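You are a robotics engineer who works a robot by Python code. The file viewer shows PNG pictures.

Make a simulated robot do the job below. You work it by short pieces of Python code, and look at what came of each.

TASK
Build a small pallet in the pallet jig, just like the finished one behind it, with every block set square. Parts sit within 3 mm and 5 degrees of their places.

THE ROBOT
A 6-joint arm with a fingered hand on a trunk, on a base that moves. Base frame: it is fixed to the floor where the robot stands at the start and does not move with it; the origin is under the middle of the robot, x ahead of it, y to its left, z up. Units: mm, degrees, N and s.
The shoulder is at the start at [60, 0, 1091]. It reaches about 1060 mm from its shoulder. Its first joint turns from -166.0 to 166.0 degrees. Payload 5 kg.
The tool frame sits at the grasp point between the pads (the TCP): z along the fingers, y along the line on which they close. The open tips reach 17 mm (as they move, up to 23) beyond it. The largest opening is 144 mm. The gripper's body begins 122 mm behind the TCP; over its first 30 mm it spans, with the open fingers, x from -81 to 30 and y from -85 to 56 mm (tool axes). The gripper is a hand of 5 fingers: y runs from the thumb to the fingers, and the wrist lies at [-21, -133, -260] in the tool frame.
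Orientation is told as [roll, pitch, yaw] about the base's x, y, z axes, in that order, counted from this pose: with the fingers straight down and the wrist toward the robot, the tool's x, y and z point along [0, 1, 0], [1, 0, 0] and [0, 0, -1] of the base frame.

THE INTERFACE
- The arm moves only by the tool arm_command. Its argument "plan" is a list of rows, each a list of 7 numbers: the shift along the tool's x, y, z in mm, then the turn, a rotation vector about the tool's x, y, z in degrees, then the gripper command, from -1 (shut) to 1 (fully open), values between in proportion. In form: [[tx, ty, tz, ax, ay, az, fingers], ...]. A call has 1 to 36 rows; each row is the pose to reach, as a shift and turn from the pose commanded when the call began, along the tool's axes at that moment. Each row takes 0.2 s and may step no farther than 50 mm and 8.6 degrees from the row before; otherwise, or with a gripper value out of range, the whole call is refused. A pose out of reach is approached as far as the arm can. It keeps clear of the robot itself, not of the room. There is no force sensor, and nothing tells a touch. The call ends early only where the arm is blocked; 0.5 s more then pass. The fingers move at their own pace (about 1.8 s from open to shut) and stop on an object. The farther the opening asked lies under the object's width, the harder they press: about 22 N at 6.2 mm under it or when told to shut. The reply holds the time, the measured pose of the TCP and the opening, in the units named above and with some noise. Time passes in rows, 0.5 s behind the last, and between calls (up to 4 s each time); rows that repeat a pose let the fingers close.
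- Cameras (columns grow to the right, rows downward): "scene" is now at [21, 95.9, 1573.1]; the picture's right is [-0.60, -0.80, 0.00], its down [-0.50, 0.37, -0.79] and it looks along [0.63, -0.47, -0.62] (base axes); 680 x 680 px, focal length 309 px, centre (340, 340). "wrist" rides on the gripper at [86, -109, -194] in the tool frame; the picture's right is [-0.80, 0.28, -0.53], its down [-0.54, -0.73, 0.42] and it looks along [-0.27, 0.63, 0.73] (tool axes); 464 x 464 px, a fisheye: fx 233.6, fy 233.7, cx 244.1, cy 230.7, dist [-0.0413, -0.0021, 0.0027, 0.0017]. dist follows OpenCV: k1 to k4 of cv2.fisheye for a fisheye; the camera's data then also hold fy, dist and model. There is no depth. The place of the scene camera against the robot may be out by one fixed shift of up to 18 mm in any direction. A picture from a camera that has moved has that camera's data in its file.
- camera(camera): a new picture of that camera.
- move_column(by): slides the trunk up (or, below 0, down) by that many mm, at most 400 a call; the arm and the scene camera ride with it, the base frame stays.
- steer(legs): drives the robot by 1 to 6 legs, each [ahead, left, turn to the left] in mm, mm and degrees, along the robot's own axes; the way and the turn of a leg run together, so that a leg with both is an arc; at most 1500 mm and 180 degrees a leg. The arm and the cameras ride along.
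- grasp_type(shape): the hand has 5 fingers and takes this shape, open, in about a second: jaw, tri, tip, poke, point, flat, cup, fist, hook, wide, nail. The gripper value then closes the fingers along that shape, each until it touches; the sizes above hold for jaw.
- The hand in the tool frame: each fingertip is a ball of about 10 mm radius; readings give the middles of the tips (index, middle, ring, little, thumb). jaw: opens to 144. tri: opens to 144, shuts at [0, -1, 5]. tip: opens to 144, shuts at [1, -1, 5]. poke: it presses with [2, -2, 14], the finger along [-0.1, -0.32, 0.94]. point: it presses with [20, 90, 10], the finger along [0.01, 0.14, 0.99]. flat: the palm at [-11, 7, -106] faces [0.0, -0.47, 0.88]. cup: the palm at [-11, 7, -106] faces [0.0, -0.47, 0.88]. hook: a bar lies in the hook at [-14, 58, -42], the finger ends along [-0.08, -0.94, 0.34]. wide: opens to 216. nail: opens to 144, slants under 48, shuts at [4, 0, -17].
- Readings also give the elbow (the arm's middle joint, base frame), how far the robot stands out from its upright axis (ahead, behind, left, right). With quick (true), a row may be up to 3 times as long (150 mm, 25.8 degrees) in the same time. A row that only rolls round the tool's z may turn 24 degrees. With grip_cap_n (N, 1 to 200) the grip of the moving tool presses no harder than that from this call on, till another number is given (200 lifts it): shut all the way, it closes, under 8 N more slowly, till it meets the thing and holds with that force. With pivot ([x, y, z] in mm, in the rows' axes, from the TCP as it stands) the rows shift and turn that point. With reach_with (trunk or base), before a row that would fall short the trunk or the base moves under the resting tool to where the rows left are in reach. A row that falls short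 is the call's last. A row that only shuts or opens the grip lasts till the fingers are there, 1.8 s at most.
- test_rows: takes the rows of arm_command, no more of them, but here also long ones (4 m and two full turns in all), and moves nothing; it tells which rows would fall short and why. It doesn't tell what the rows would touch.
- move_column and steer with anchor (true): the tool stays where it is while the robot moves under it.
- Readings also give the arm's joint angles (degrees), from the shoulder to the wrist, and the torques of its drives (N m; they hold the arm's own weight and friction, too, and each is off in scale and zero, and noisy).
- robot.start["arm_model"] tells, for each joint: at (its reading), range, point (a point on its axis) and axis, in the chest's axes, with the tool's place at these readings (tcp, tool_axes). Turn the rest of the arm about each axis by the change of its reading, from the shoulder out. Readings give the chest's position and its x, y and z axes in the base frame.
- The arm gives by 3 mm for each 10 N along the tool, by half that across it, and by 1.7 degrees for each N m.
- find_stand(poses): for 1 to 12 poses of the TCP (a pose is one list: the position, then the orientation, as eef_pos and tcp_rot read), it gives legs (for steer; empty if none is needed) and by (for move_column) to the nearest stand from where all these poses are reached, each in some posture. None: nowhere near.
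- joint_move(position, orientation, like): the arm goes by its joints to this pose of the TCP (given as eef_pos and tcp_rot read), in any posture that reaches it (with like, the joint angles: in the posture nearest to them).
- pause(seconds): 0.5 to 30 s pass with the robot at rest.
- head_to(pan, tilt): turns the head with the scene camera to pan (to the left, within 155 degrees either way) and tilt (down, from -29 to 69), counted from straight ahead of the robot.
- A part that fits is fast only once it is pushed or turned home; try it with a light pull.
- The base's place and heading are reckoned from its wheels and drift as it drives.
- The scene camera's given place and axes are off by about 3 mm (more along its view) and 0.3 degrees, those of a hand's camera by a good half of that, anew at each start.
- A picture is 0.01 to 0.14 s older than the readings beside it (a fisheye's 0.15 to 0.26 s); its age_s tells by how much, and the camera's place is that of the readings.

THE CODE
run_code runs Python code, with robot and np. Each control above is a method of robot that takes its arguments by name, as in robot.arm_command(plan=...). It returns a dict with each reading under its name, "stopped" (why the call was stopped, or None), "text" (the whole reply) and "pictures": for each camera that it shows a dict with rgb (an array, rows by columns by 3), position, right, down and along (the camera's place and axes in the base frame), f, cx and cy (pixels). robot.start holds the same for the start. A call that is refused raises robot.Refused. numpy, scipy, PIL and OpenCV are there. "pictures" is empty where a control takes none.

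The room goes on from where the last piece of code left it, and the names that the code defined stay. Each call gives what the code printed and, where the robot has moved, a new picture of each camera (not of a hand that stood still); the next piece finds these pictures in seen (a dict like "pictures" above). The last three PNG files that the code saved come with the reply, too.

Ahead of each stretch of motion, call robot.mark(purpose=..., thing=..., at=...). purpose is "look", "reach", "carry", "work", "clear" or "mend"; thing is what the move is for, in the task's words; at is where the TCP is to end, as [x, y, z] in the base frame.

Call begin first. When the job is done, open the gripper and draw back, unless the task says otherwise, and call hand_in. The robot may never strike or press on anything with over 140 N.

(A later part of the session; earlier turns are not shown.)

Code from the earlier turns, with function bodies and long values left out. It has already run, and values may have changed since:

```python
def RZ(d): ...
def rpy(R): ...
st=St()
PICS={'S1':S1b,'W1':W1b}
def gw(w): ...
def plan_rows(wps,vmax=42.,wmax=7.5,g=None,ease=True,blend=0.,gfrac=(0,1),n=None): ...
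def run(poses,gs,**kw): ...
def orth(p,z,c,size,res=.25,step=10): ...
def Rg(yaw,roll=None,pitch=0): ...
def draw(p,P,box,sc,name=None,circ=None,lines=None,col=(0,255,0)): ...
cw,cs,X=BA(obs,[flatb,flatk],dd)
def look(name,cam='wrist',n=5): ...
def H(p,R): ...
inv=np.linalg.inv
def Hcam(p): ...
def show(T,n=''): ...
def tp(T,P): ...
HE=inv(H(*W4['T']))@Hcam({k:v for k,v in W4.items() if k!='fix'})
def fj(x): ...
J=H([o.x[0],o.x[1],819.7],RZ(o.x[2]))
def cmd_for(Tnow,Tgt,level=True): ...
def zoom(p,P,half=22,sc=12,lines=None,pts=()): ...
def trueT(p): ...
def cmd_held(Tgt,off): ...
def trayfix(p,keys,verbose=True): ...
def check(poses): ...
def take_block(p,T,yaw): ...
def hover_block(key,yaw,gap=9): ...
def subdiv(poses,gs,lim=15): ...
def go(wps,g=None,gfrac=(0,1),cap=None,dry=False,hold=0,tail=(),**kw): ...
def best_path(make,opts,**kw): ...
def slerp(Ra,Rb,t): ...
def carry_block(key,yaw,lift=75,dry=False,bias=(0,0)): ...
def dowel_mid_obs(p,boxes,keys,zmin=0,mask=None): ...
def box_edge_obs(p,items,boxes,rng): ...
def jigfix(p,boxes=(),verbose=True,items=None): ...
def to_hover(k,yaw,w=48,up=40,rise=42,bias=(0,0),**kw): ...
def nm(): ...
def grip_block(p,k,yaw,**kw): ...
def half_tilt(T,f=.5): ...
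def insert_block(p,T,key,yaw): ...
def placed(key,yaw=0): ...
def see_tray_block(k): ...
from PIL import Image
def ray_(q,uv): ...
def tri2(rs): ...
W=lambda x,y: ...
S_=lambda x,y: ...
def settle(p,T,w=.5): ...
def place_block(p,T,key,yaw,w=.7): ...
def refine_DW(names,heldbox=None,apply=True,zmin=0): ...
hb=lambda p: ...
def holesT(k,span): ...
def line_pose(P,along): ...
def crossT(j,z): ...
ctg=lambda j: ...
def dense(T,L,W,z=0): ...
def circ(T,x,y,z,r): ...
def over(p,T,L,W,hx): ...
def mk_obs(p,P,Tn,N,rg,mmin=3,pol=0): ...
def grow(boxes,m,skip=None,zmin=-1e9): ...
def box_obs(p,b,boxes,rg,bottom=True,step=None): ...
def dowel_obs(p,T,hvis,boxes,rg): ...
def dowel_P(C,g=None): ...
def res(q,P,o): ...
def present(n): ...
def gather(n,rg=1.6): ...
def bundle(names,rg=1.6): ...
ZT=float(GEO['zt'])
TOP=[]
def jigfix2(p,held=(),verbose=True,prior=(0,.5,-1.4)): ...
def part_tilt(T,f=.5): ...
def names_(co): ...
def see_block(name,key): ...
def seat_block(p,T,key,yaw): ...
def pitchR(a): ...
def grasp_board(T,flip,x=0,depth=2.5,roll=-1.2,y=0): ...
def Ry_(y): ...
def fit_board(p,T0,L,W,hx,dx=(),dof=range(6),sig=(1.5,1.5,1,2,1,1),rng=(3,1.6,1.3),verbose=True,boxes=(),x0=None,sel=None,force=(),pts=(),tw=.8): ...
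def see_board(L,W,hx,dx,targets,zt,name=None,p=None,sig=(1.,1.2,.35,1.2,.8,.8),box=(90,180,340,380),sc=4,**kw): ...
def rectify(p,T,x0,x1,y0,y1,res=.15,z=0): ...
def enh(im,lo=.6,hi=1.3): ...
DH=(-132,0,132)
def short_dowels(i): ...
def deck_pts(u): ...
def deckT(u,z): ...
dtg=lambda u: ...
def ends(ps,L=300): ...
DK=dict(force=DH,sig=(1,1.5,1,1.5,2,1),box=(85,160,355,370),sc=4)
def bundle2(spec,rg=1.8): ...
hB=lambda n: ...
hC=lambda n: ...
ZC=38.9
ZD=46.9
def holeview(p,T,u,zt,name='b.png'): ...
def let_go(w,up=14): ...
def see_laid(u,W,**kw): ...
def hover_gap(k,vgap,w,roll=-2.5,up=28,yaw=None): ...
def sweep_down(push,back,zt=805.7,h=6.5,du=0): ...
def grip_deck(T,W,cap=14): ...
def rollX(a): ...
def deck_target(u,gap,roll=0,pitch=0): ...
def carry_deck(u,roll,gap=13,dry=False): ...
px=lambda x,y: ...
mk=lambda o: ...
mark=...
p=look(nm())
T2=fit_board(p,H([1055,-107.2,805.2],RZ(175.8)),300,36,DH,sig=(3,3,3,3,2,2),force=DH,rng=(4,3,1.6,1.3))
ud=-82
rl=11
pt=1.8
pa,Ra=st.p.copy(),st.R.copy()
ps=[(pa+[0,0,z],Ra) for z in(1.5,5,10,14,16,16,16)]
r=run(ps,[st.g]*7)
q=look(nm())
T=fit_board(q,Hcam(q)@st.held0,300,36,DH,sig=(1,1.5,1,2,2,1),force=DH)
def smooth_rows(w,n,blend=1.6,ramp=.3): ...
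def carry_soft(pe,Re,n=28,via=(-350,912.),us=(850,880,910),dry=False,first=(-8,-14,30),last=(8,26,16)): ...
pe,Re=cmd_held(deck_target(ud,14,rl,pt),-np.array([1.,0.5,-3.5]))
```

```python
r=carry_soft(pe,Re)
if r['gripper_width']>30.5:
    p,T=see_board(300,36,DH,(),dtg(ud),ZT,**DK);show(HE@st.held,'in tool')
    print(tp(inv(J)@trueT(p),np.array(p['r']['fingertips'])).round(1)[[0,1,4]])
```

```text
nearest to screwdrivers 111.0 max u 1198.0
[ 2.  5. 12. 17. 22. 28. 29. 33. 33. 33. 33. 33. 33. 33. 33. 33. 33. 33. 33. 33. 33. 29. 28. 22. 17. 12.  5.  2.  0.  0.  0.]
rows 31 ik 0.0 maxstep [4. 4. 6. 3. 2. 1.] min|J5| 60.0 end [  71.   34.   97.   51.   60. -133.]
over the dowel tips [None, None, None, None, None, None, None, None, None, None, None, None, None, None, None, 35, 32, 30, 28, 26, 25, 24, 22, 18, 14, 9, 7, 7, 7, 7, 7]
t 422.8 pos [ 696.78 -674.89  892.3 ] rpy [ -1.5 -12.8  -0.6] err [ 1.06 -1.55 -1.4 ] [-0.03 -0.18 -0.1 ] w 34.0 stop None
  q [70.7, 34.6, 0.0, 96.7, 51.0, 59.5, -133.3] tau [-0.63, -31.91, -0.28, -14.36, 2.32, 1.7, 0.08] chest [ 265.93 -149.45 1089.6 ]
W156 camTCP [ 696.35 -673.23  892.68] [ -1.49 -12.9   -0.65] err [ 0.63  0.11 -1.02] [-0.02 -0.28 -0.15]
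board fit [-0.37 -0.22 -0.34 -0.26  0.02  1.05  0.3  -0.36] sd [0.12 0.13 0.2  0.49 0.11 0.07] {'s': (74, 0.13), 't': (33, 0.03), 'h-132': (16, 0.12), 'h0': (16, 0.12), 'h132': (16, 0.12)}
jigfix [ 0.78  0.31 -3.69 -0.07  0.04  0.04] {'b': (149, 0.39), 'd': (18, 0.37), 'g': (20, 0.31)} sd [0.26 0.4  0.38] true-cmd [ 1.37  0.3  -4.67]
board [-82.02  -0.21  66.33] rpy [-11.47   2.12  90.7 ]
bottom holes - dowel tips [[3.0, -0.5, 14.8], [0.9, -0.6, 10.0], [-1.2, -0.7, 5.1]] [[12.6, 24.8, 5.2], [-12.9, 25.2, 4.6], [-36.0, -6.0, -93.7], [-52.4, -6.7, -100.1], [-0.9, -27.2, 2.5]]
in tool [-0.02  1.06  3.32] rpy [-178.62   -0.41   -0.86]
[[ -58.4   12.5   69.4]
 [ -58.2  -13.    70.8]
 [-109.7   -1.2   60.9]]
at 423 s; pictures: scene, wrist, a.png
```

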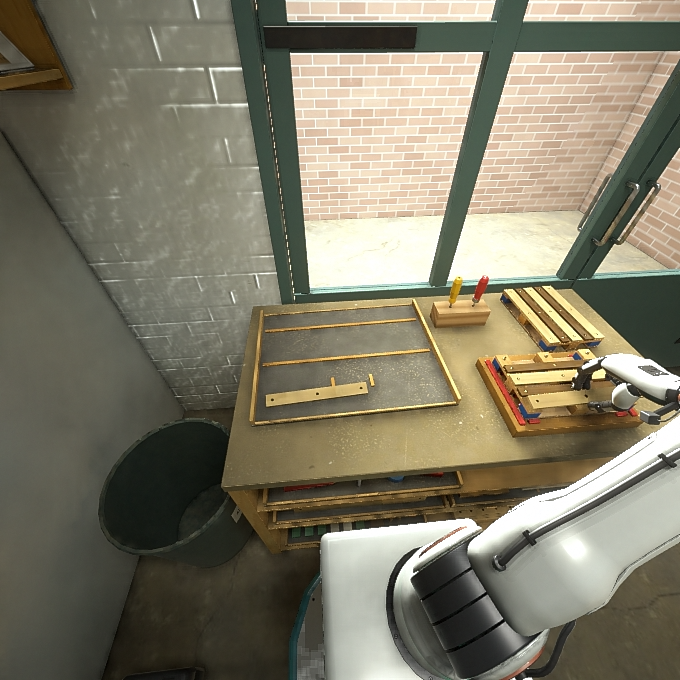

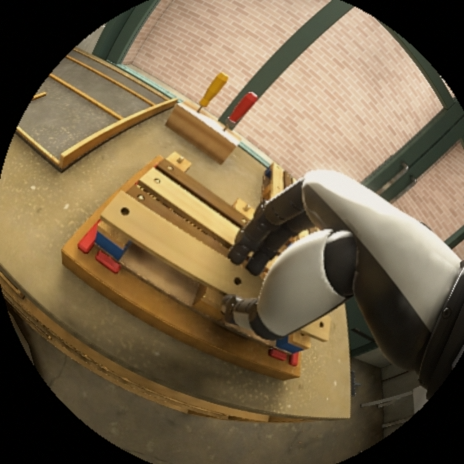

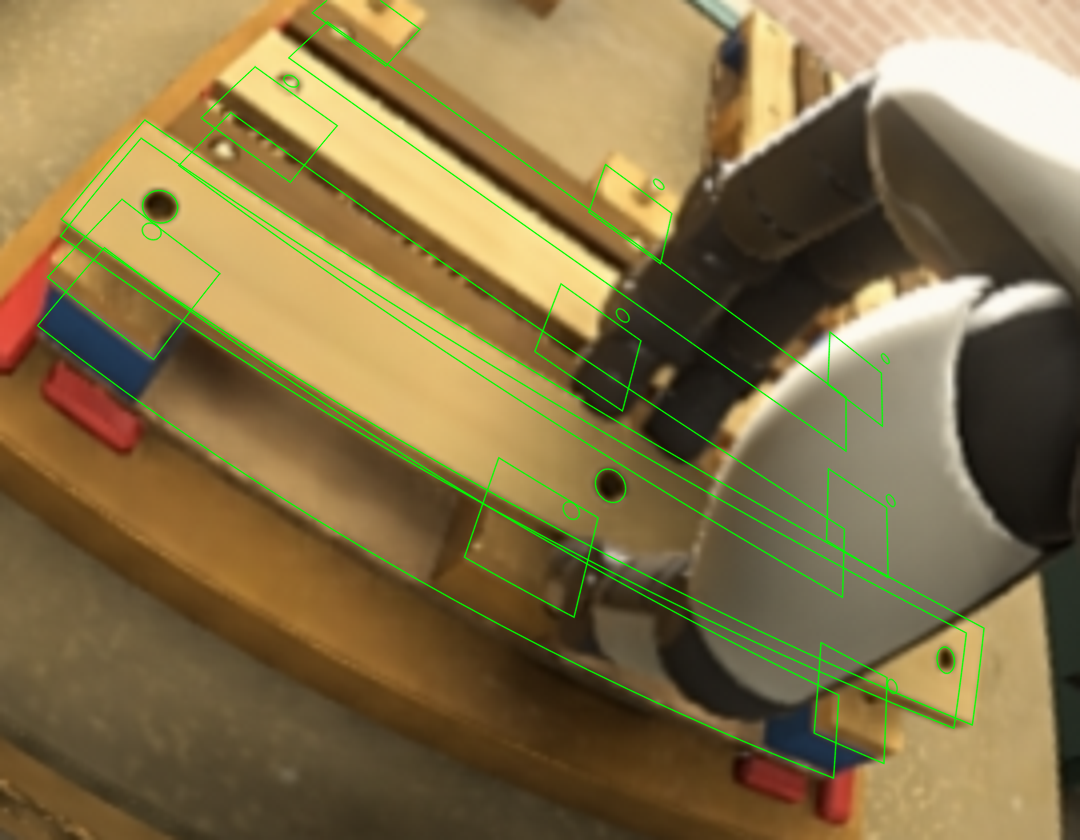

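```python
rows=[]
for k in('W151','W146','W137'):
    pp=PICS[k]
    if k=='W151': jigfix2(pp,[])
    rows.append(np.hstack([zoom(pp,tp(J,[*t,44]),12,14,lines=[circ(J,*t,ZT,2.5),circ(J,*t,ZC,4.5)]) for x,t in dtg(-82)[::-1]]))
Image.fromarray(np.vstack(rows)).save('a.png')
```

```text
jigfix [ 1.71  0.11 -4.78 -0.04  0.11 -0.01] {'b': (194, 0.42), 'd': (31, 0.39), 'g': (26, 0.63)} sd [0.25 0.36 0.35] true-cmd [ 1.69  1.04 -4.25]
at 423 s; pictures: a.png
```

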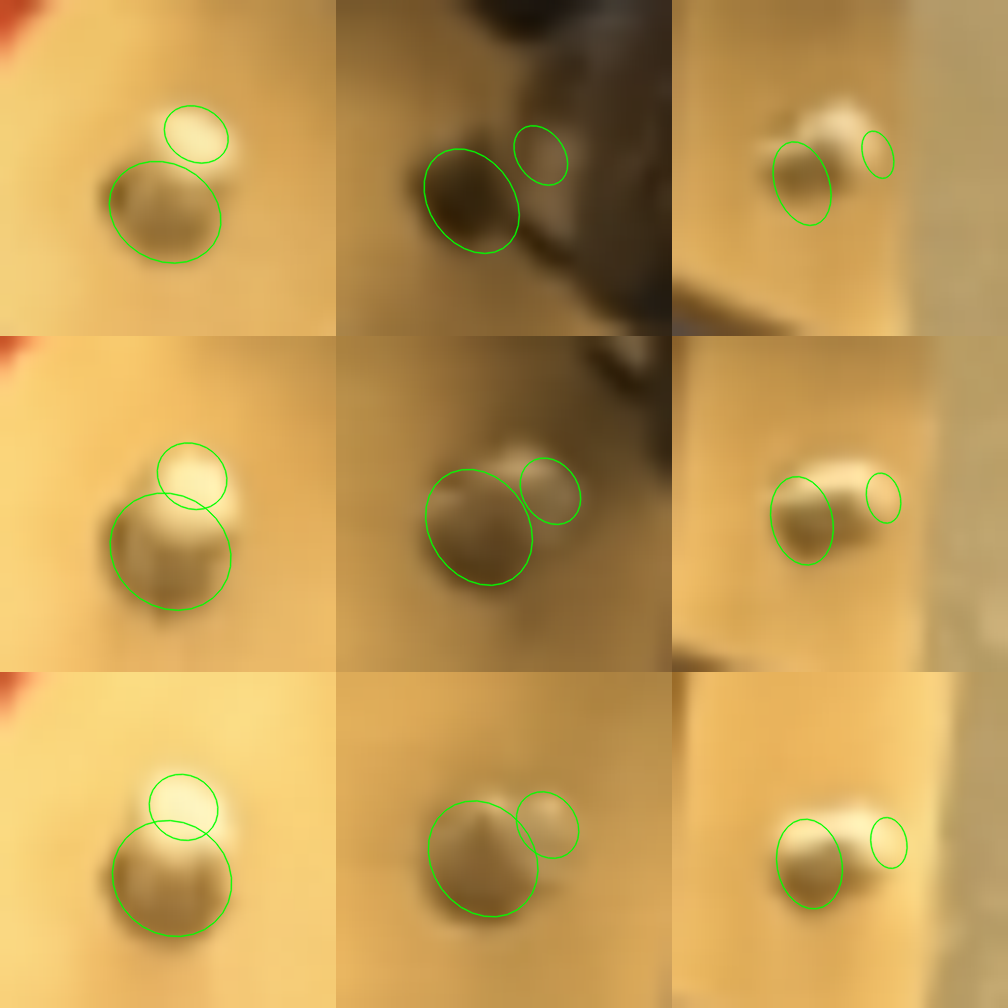

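```python
JM0=np.array([1.4,.4]);st.held0=st.held.copy()
Tg=H([.3,.2,0],np.eye(3))@deck_target(ud,8.2,11,1.7)
go([cmd_for(settle(p,T,.6),Tg)],vmax=4,ease=False,hold=3)
p,T=see_board(300,36,DH,(),dtg(ud),ZT,**DK);show(HE@st.held,'in tool')
print(tp(inv(J)@trueT(p),np.array(p['r']['fingertips'])).round(1)[[0,1,4]]);holeview(p,T,ud,ZT)
```

```text
rows 5 ik 0.0 maxstep [0. 0. 0. 0. 1. 1.] min|J5| 58.0 end [  70.   34.   97.   51.   58. -132.]
t 423.8 pos [ 695.17 -673.71  890.4 ] rpy [ -1.  -12.3  -1.5] err [-0.24 -1.09  1.04] [ 0.04 -0.16  0.03] w 34.0 stop None
  q [70.5, 34.5, 0.0, 97.2, 51.1, 58.6, -132.2] tau [-0.31, -31.74, -0.41, -14.28, 2.07, 1.61, 0.17] chest [ 265.93 -149.45 1089.6 ]
W157 camTCP [ 694.85 -672.26  888.98] [ -0.95 -12.33  -1.63] err [-0.55  0.36 -0.38] [ 0.09 -0.19 -0.08]
board fit [-0.07  0.03  0.03  0.1  -0.04  0.01  0.33 -0.32] sd [0.12 0.13 0.2  0.48 0.11 0.07] {'s': (75, 0.12), 't': (32, 0.08), 'h-132': (16, 0.09), 'h0': (16, 0.12), 'h132': (16, 0.08)}
jigfix [ 0.82  1.13 -2.96 -0.09 -0.01  0.07] {'b': (147, 0.37), 'd': (18, 0.4), 'g': (20, 0.26)} sd [0.26 0.4  0.39] true-cmd [ 0.4   1.41 -3.16]
board [-83.4    1.54  63.51] rpy [-10.85   1.56  89.91]
bottom holes - dowel tips [[-0.3, 1.2, 10.7], [-0.5, 1.2, 7.1], [-0.8, 1.1, 3.5]] [[12.6, 24.8, 5.2], [-12.9, 25.2, 4.6], [-36.0, -6.0, -93.7], [-52.4, -6.7, -100.1], [-0.9, -27.2, 2.5]]
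in tool [-0.08  1.03  3.28] rpy [-178.52   -0.37   -0.87]
[[ -59.6   13.9   66.5]
 [ -59.7  -11.6   67.6]
 [-111.2    1.    58.3]]
at 424 s; pictures: scene, wrist, a.png, b.png
```

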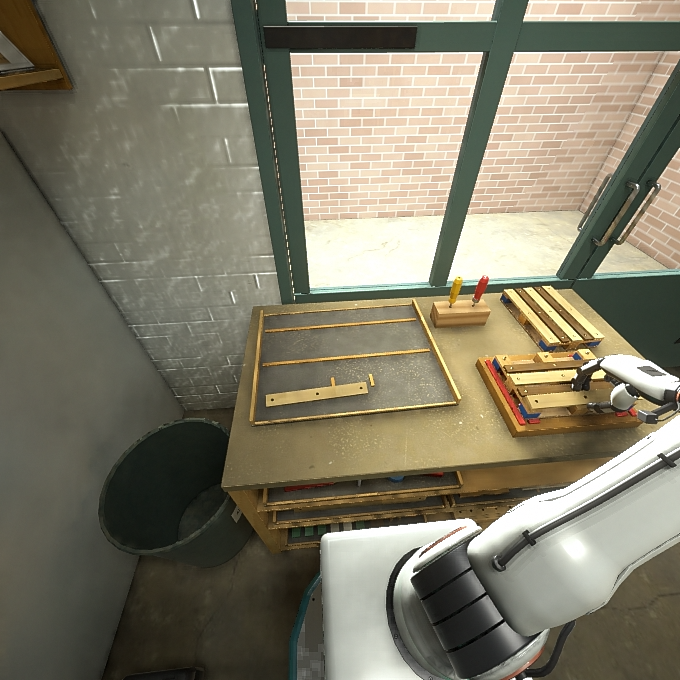

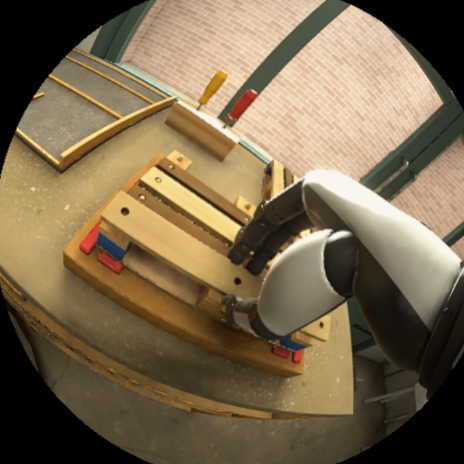

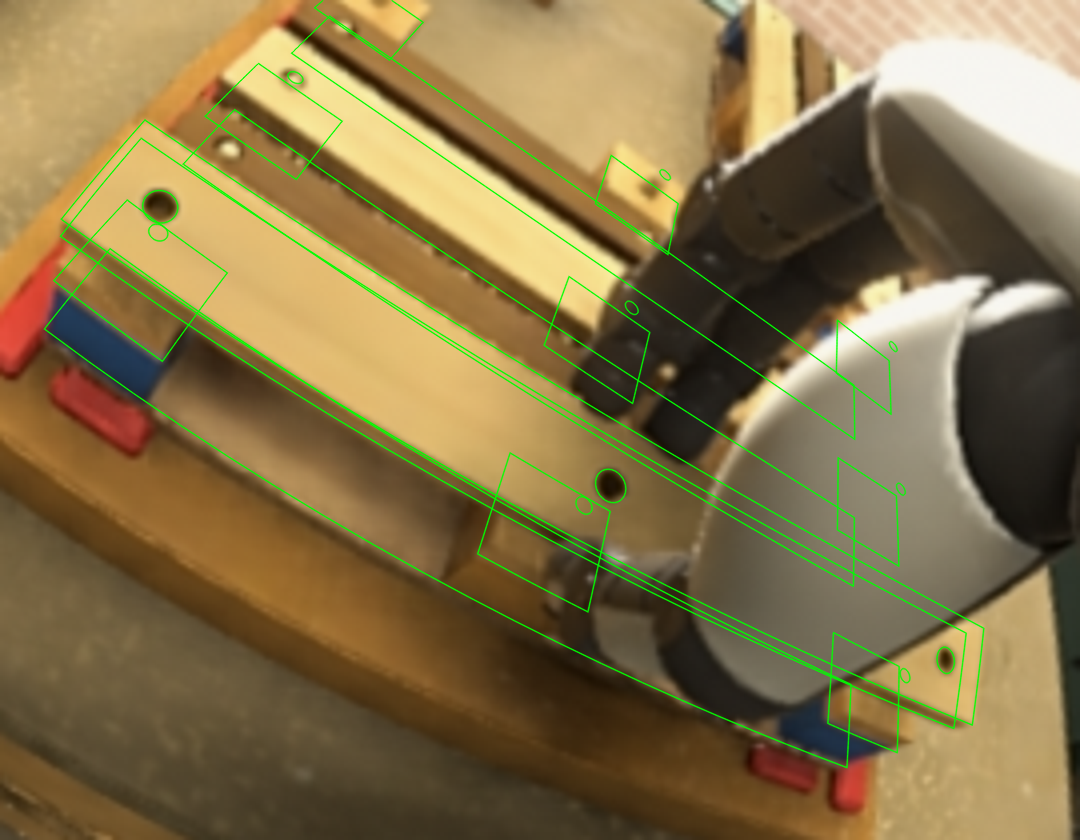

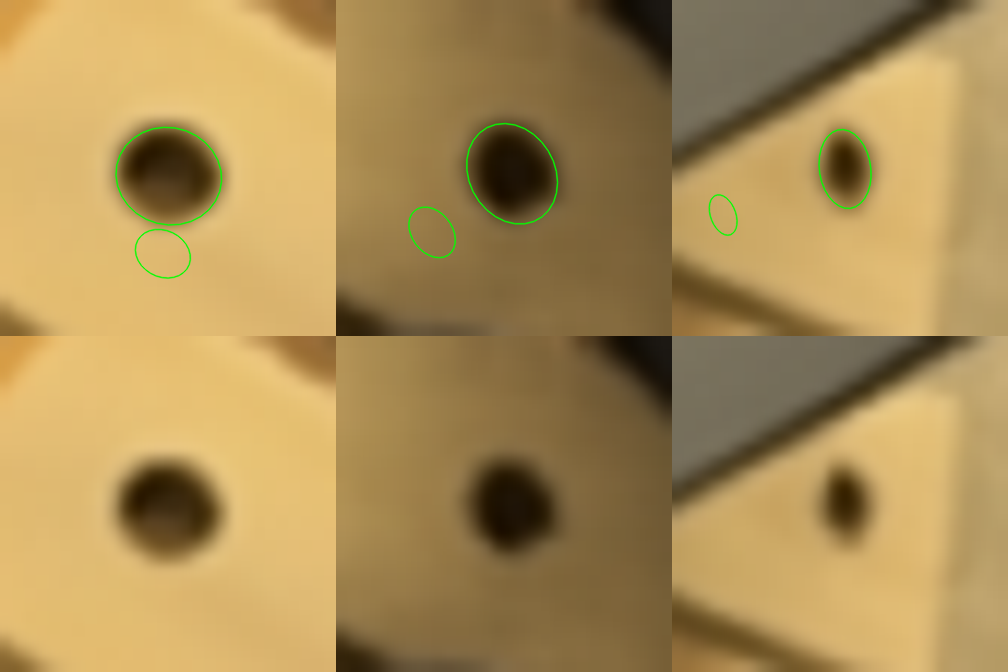

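```python
st.held0=st.held.copy();pa,Ra=st.p.copy(),st.R.copy()
seq=[(.7,-1.3),(1,-3.5),(1,-6),(1,-8.1),(1,-8.1),(1,-8.1)]
ps=[(pa+[.45*f,-.7*f,dz],Ra) for f,dz in seq];assert check(ps);r=run(ps,[st.g]*len(ps))
p,T=see_board(300,36,DH,(),dtg(ud),ZT,**DK);show(HE@st.held,'in tool')
print(tp(inv(J)@trueT(p),np.array(p['r']['fingertips'])).round(1)[[0,1,4]]);holeview(p,T,ud,ZT)
```

```text
rows 6 ik 0.0 maxstep [0. 0. 0. 0. 0. 0.] min|J5| 58.0 end [  70.   35.   97.   52.   58. -133.]
t 425.1 pos [ 696.29 -673.26  880.7 ] rpy [ -1.1 -12.3  -1.5] err [ 0.43  0.06 -0.56] [-0.05 -0.16  0.01] w 33.8 stop None
  q [70.4, 35.4, 0.0, 97.1, 51.9, 58.1, -132.9] tau [-0.04, -31.55, -0.39, -13.77, 2.14, 1.72, 0.08] chest [ 265.9  -149.35 1089.6 ]
W158 camTCP [ 697.28 -671.48  881.28] [ -0.82 -12.33  -1.56] err [1.42 1.83 0.02] [ 0.22 -0.19  0.01]
board fit [-0.07 -0.05  0.02  0.11 -1.32  0.09  0.33 -0.35] sd [0.12 0.13 0.2  0.48 0.11 0.07] {'s': (70, 0.14), 't': (32, 0.09), 'h-132': (16, 0.15), 'h0': (16, 0.11), 'h132': (16, 0.15)}
jigfix [ 0.76  0.14 -3.44 -0.07  0.09  0.01] {'b': (144, 0.32), 'd': (18, 0.42), 'g': (20, 0.31)} sd [0.24 0.39 0.4 ] true-cmd [ 1.94  1.79 -3.5 ]
board [-81.36   1.19  55.1 ] rpy [-10.64   0.14  90.28]
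bottom holes - dowel tips [[2.6, 1.0, -1.0], [1.5, 1.0, -1.3], [0.3, 1.0, -1.6]] [[12.6, 24.8, 5.2], [-12.9, 25.2, 4.6], [-36.0, -6.0, -93.7], [-52.4, -6.7, -100.1], [-0.9, -27.2, 2.5]]
in tool [-0.15  1.09  3.26] rpy [-178.42    0.96   -0.92]
[[ -57.6   13.6   58. ]
 [ -57.7  -11.8   59.1]
 [-109.2    0.8   49.9]]
at 425 s; pictures: scene, wrist, a.png, b.png
```

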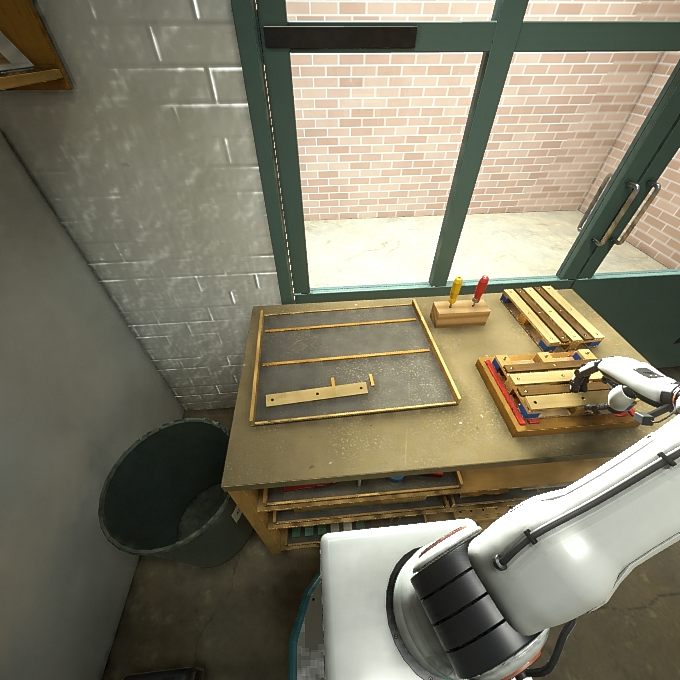

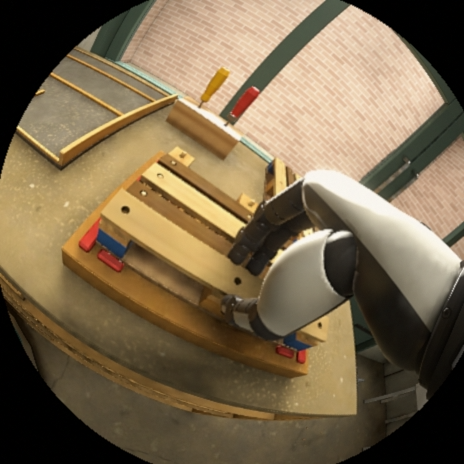

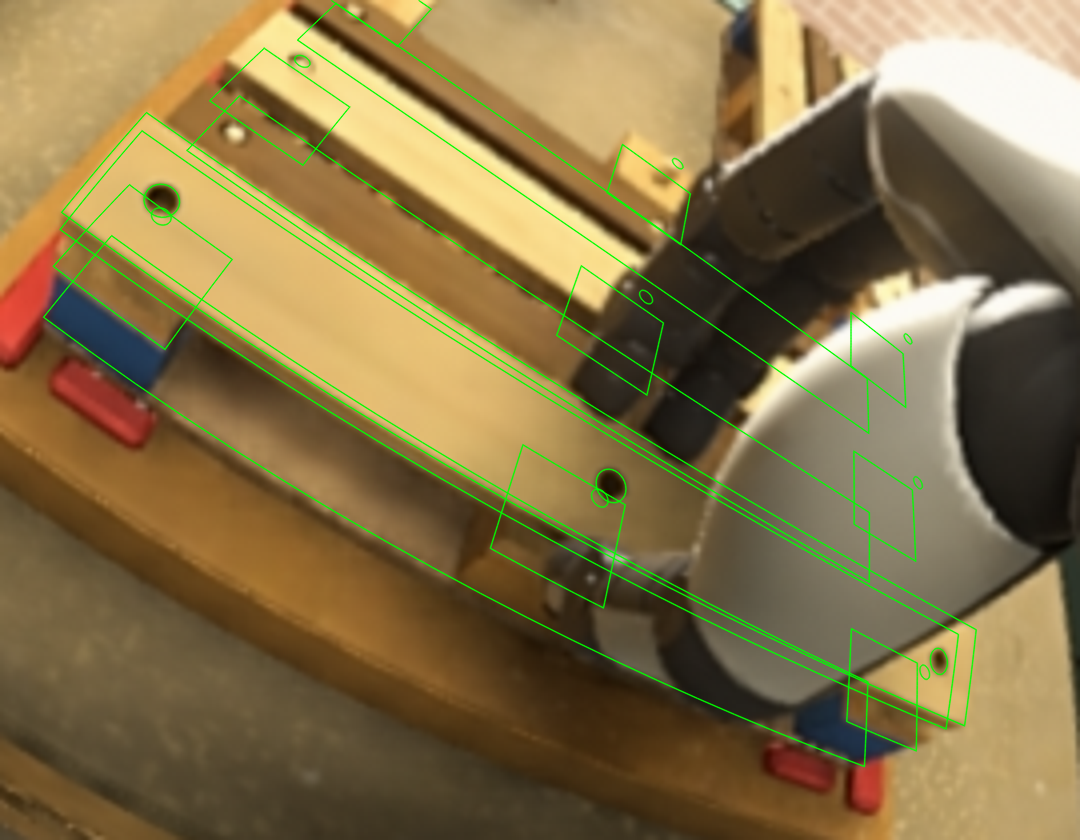

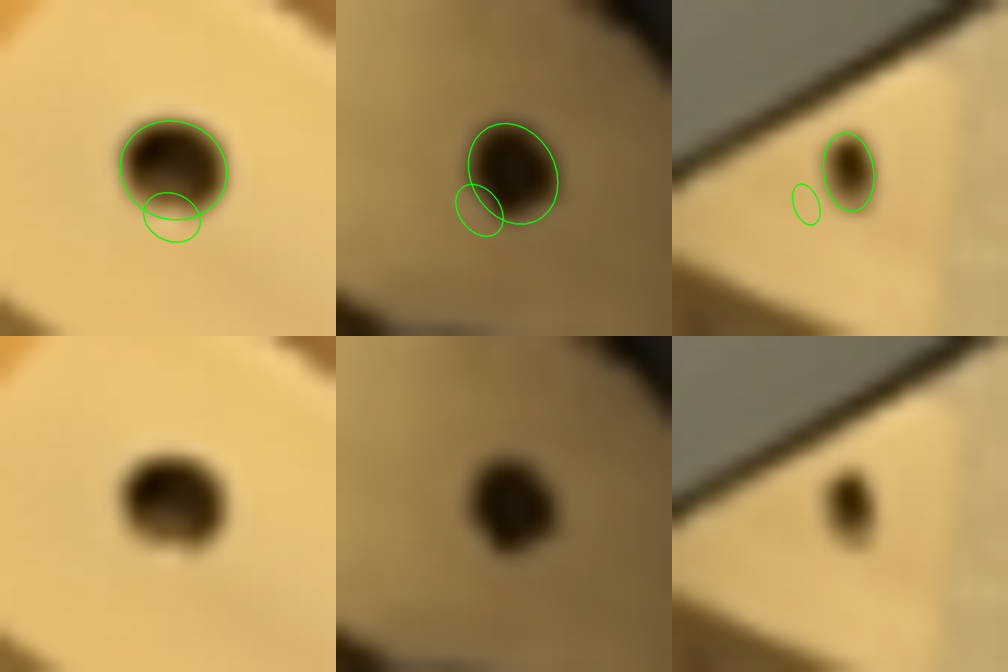

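```python
st.held0=st.held.copy();pa,Ra=st.p.copy(),st.R.copy();Rb=RZ(-.25)@Ra
ps=[(pa+np.array([-.7,-.8,0])*f,slerp(Ra,Rb,f)) for f in(.5,1,1,1)];assert check(ps);r=run(ps,[st.g]*len(ps))
p,T=see_board(300,36,DH,(),dtg(ud),ZT,**DK);show(HE@st.held,'in tool')
print(tp(inv(J)@trueT(p),np.array(p['r']['fingertips'])).round(1)[[0,1,4]]);holeview(p,T,ud,ZT)
```

```text
rows 4 ik 0.0 maxstep [0. 0. 0. 0. 0. 0.] min|J5| 58.0 end [  71.   35.   97.   52.   58. -133.]
t 426.1 pos [ 696.03 -677.21  879.1 ] rpy [ -1.  -12.2  -2.1] err [ 0.87 -3.09 -2.16] [ 0.05 -0.06 -0.32] w 33.4 stop None
  q [70.4, 35.6, 0.0, 97.0, 52.2, 57.8, -132.7] tau [-0.54, -32.35, -0.21, -14.02, 2.44, 1.71, 0.05] chest [ 265.93 -149.45 1089.5 ]
W159 camTCP [ 695.24 -673.25  879.86] [ -0.83 -12.15  -1.98] err [ 0.09  0.87 -1.4 ] [ 0.21 -0.02 -0.16]
board fit [ 0.36  0.03 -0.    0.77  0.26  0.31  0.24 -0.34] sd [0.13 0.14 0.21 0.48 0.11 0.08] {'s': (73, 0.12), 't': (34, 0.12), 'h-132': (16, 0.15), 'h0': (15, 0.22), 'h132': (16, 0.15)}
jigfix [ 1.69  0.22 -3.18 -0.05  0.02  0.02] {'b': (144, 0.37), 'd': (22, 0.29), 'g': (18, 0.26)} sd [0.24 0.39 0.41] true-cmd [ 1.76  0.99 -4.53]
board [-82.25  -0.07  54.06] rpy [-9.77  0.44 90.12]
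bottom holes - dowel tips [[1.2, -0.3, -1.4], [0.5, -0.3, -2.4], [-0.3, -0.3, -3.4]] [[12.0, 24.7, 5.0], [-12.8, 23.7, 4.9], [-36.0, -6.1, -93.8], [-52.4, -6.7, -100.1], [-0.1, -25.2, 2.7]]
in tool [0.21 1.05 3.26] rpy [-177.65    0.7    -1.24]
[[ -58.5   11.3   57.2]
 [ -60.   -13.5   57.4]
 [-108.     0.1   49.1]]
at 426 s; pictures: scene, wrist, a.png, b.png
```

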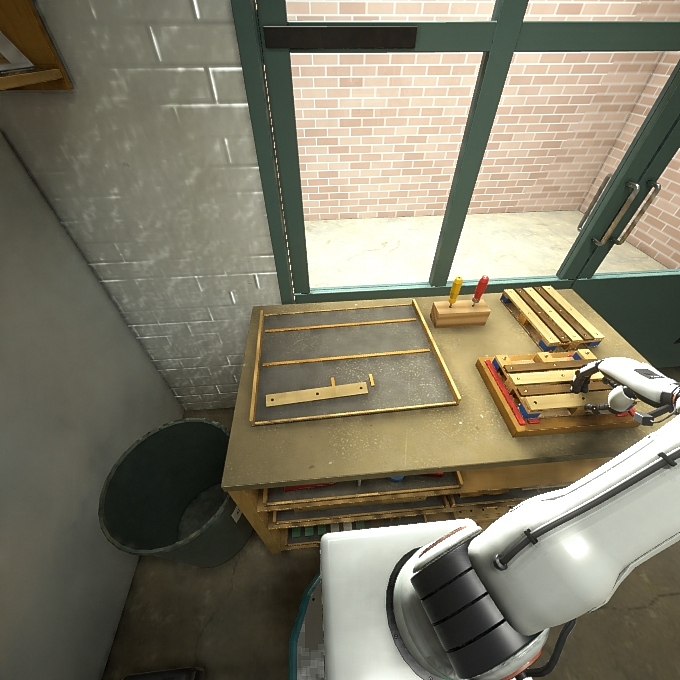

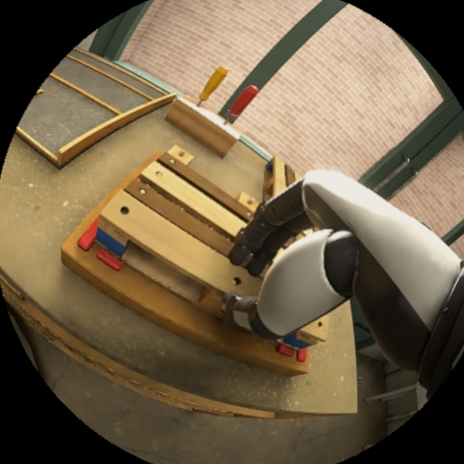

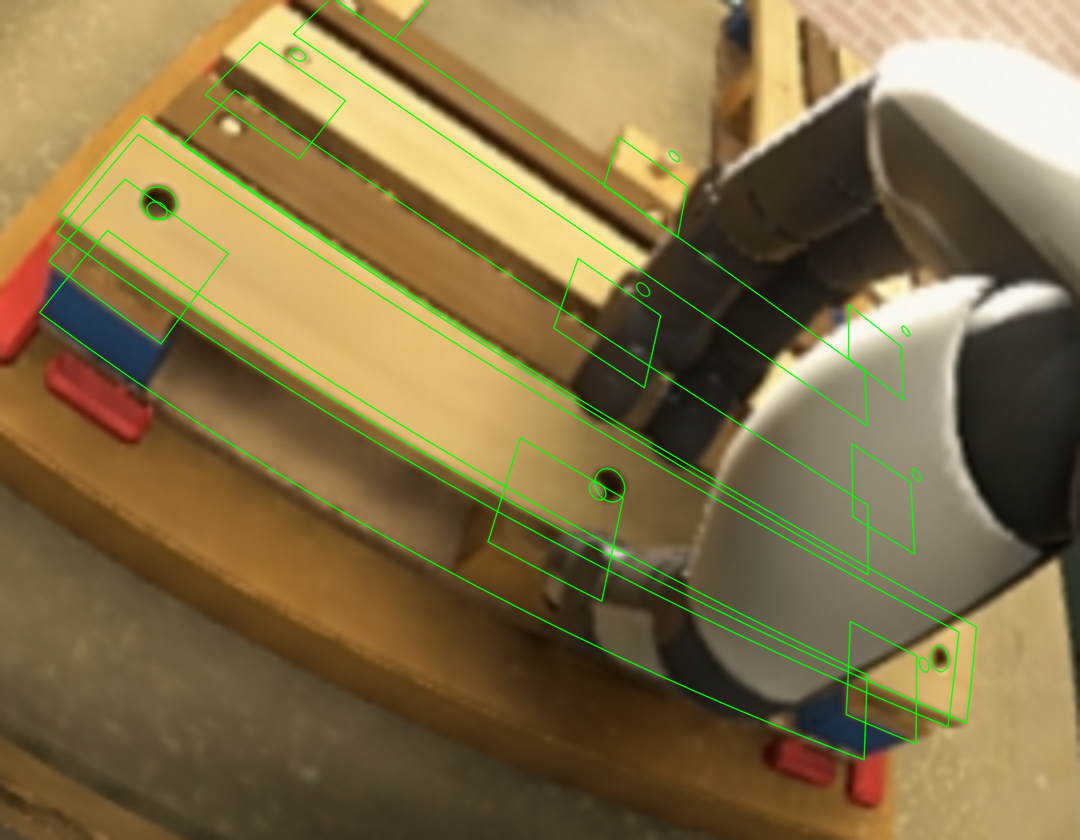

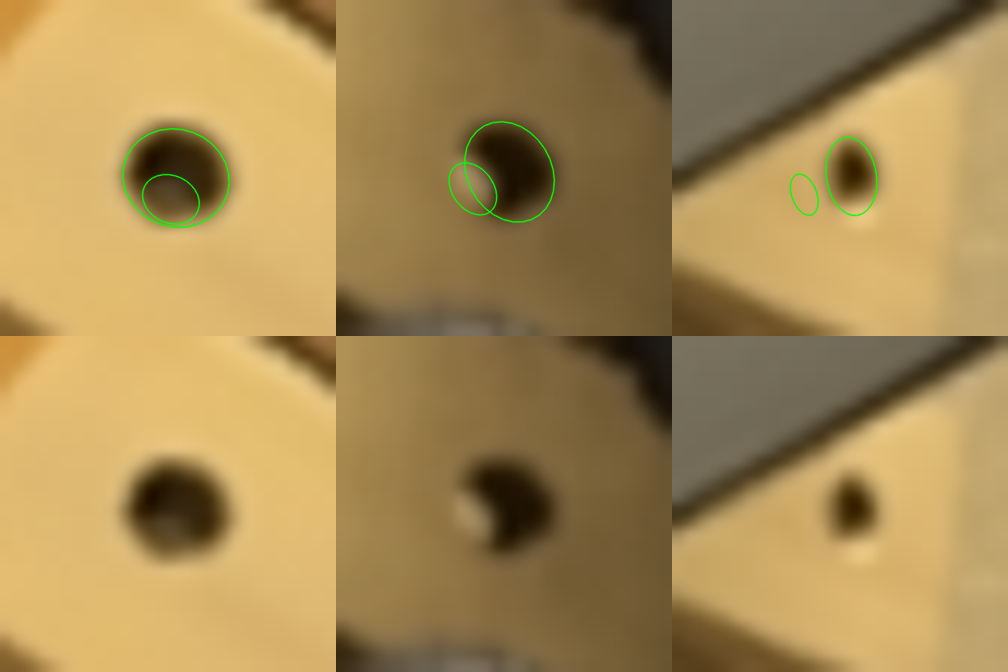

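```python
pa,Ra=st.p.copy(),st.R.copy();mark('clear',st.thing,pa+[0,0,16])
r=run([(pa,Ra),(pa+[0,0,1],Ra),(pa+[0,0,7],Ra),(pa+[0,0,16],Ra),(pa+[0,0,16],Ra),(pa+[0,0,16],Ra)],[gw(37),gw(37),gw(42),gw(42),gw(42),gw(42)])
p,T=see_laid(ud,36)
```

```text
t 427.7 pos [ 695.04 -676.36  896.3 ] rpy [ -1.  -12.2  -2.1] err [-0.12 -2.24 -0.96] [ 0.05 -0.06 -0.32] w 41.2 stop None
  q [70.5, 34.1, 0.0, 96.8, 50.6, 58.6, -130.9] tau [-0.17, -30.74, -0.3, -14.85, 2.2, 1.81, 0.1] chest [ 265.93 -149.45 1089.5 ]
W160 camTCP [ 696.74 -675.22  896.17] [ -0.98 -12.31  -2.04] err [ 1.58 -1.1  -1.09] [ 0.06 -0.17 -0.25]
jigfix [-0.24  1.25 -3.17 -0.06  0.    0.02] {'b': (166, 0.48), 'd': (34, 0.65), 'g': (19, 0.16)} sd [0.25 0.38 0.37] true-cmd [ 1.35  0.03 -4.15]
board fit [-1.11 -0.58  0.14 -0.65 -0.19  0.23  0.41  0.  ] sd [0.37 0.41 0.55 0.5  0.29 0.22] {'s': (87, 0.12), 't': (35, 0.13)}
laid [-80.78  -0.95  47.04] rpy [-0.65 -0.19 90.03]
heights over the seat [-0.3  0.1  0.6]
at 428 s; pictures: scene, wrist, b.png, a.png
```

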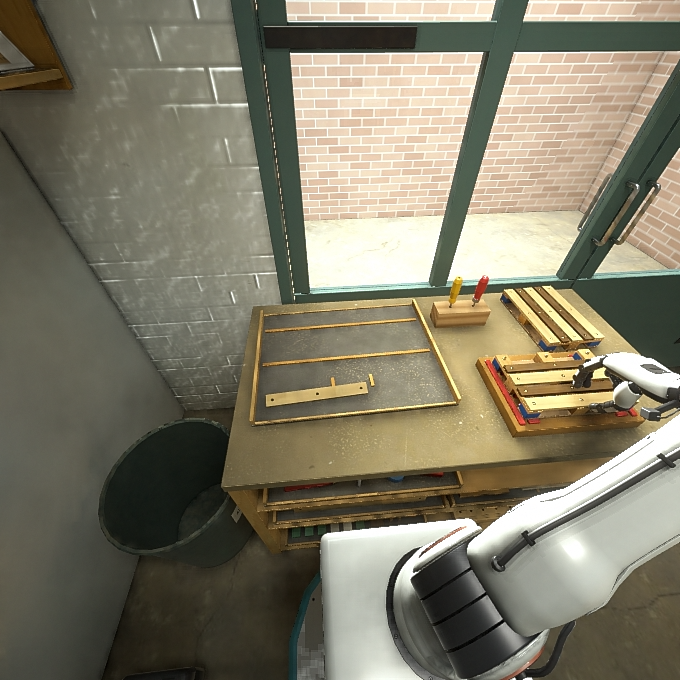

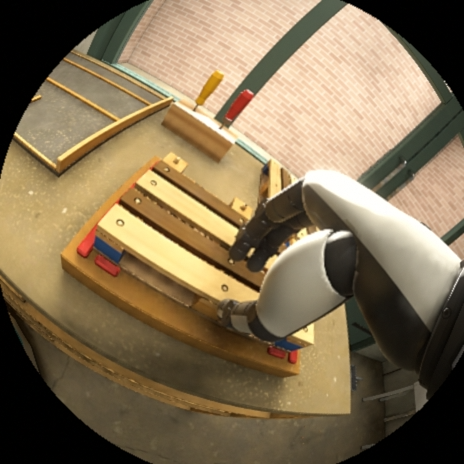

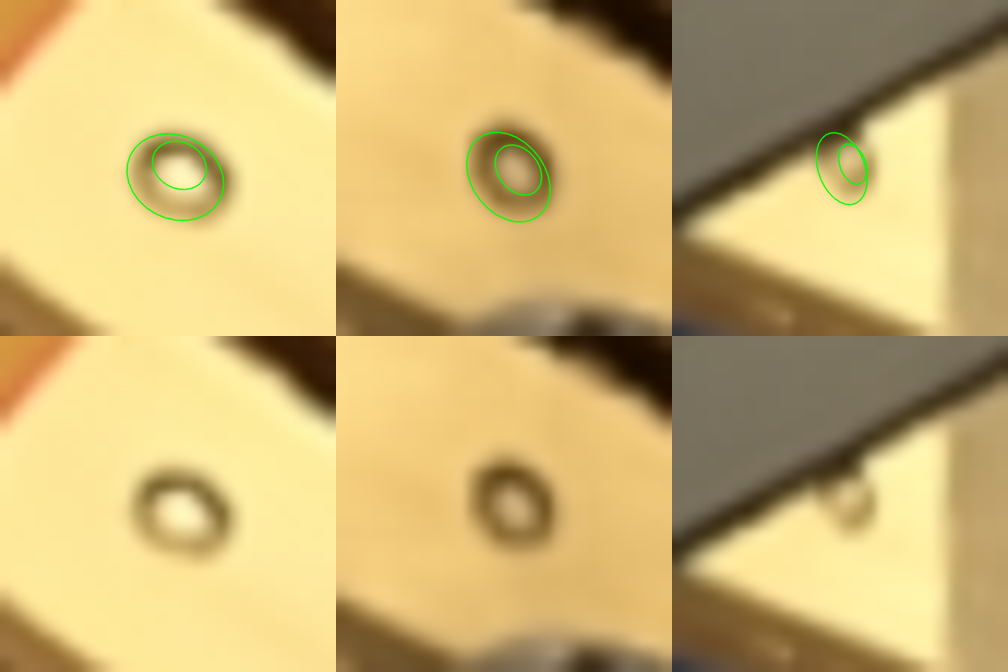

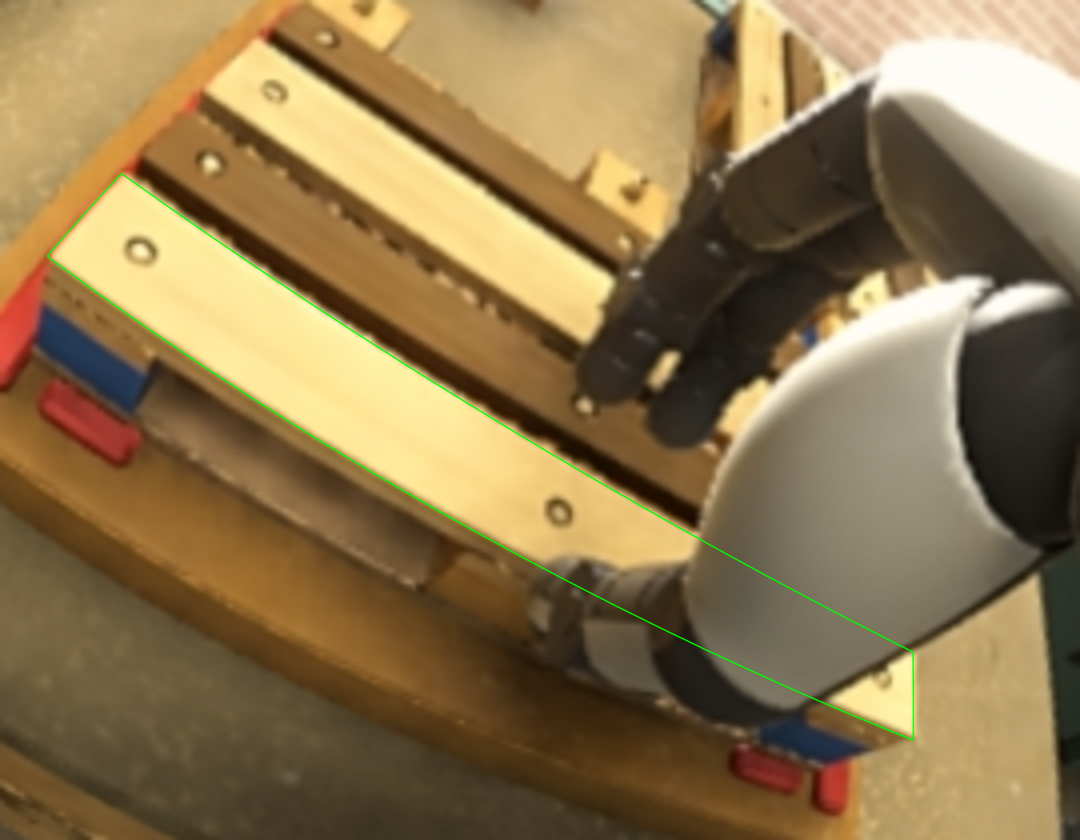

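```python
TOP.append((deckT(-82,ZD),300,36,8))
yw=np.degrees(np.arctan2(*(X['D3l']-X['D3r'])[[1,0]]));print(yw)
for k in('W150','W155','W153','W148'):
    pp=PICS[k];trayfix(pp,['D3r','D3m','D3l'],False)
    T0=H(X['D3m'],RZ(yw)@rollX(-13));T3=fit_board(pp,T0,300,36,DH,sig=(1,1,1,5,.5,.5),force=DH);show(T3,k)
    print(tp(T3,[[0,y,z] for y in(18,-18) for z in(0,-8)]).round(1).tolist())
draw(pp,[],(35,80,205,250),6,'a.png',lines=[dense(T3,300,36)])
Image.fromarray(orth(PICS['W150'],797,(860,0),(380,200),.4)).save('b.png')
for roll in(0,-5,-10):
  for yaw in(3.5,10,20):
    Re=Rg(yaw,roll);pe=np.array([839,25,808.]);w=[(st.p+[0,0,30],st.R),(np.array([800,-300,920.]),slerp(st.R,Re,.5)),(pe+[0,-20,50],Re),(pe,Re)]
    ps=plan_rows(w,blend=1.2);print(roll,yaw,end=' ');check(ps)
```

```text
93.41177183222705
board fit [ 0.14 -0.15 -0.08 -1.15  0.1   0.03  0.28 -0.14] sd [0.42 0.38 0.42 0.49 0.11 0.11] {'s': (138, 0.05), 't': (67, 0.14), 'h-132': (16, 0.14), 'h0': (16, 0.09), 'h132': (16, 0.11)}
W150 [839.75  25.19 802.09] rpy [-14.15   0.1   93.42]
[[822.3, 24.1, 797.7], [824.3, 24.2, 789.9], [857.2, 26.2, 806.5], [859.1, 26.3, 798.7]]
board fit [-0.08 -0.19  0.09 -1.03  0.07  0.05  0.26 -0.14] sd [0.4  0.34 0.42 0.51 0.11 0.1 ] {'s': (138, 0.05), 't': (66, 0.11), 'h-132': (16, 0.1), 'h0': (16, 0.05), 'h132': (16, 0.09)}
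W155 [839.76  24.98 802.26] rpy [-14.03   0.08  93.45]
[[822.3, 23.9, 797.9], [824.3, 24.0, 790.1], [857.2, 26.0, 806.6], [859.1, 26.1, 798.9]]
board fit [-0.22 -0.26  0.04 -1.02  0.06 -0.08  0.29 -0.17] sd [0.41 0.34 0.39 0.47 0.1  0.1 ] {'s': (138, 0.05), 't': (69, 0.2), 'h-132': (16, 0.09), 'h0': (16, 0.08), 'h132': (16, 0.07)}
W153 [839.85  24.84 802.23] rpy [-14.02   0.04  93.32]
[[822.4, 23.8, 797.9], [824.3, 23.9, 790.1], [857.3, 25.9, 806.6], [859.2, 26.0, 798.8]]
board fit [-0.28 -0.39  0.12 -1.13  0.17  0.04  0.29 -0.15] sd [0.43 0.38 0.39 0.45 0.1  0.11] {'s': (138, 0.06), 't': (69, 0.12), 'h-132': (16, 0.08), 'h0': (16, 0.12), 'h132': (16, 0.11)}
W148 [839.95  24.78 802.34] rpy [-14.13   0.18  93.41]
[[822.5, 23.7, 797.9], [824.5, 23.8, 790.2], [857.4, 25.8, 806.7], [859.3, 25.9, 799.0]]
0 3.5 rows 21 ik 12.8 maxstep [ 8.  4.  6. 76.  8. 86.] min|J5| 0.0 end [-21.  22. 128.  65. -14. -44.]
0 10 rows 21 ik 0.0 maxstep [ 6.  4.  6. 77.  4. 83.] min|J5| 2.0 end [-19.  22. 128.  41. -10. -29.]
0 20 rows 21 ik 0.0 maxstep [ 6.  4.  6. 37.  4. 36.] min|J5| 5.0 end [ -16.   22.  128.  156.    8. -163.]
-5 3.5 rows 21 ik 49.9 maxstep [ 7.  5.  6. 25.  5. 19.] min|J5| 7.0 end [ -13.   21.  131.  164.   14. -164.]
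-5 10 rows 21 ik 30.2 maxstep [ 6.  5.  6. 20.  4. 15.] min|J5| 9.0 end [ -14.   22.  131.  164.   16. -169.]
-5 20 rows 21 ik 4.0 maxstep [ 6.  4.  6. 16.  4. 13.] min|J5| 12.0 end [ -15.   22.  131.  159.   17. -172.]
-10 3.5 rows 21 ik 55.2 maxstep [ 7.  5.  6. 20.  5. 15.] min|J5| 16.0 end [ -13.   22.  135.  164.   27. -172.]
-10 10 rows 21 ik 36.2 maxstep [ 7.  5.  6. 16.  4. 11.] min|J5| 17.0 end [ -14.   21.  133.  164.   23. -172.]
-10 20 rows 21 ik 14.4 maxstep [ 6.  5.  6. 11.  3.  7.] min|J5| 20.0 end [ -13.   22.  133.  154.   25. -172.]
at 428 s; pictures: a.png, b.png
```

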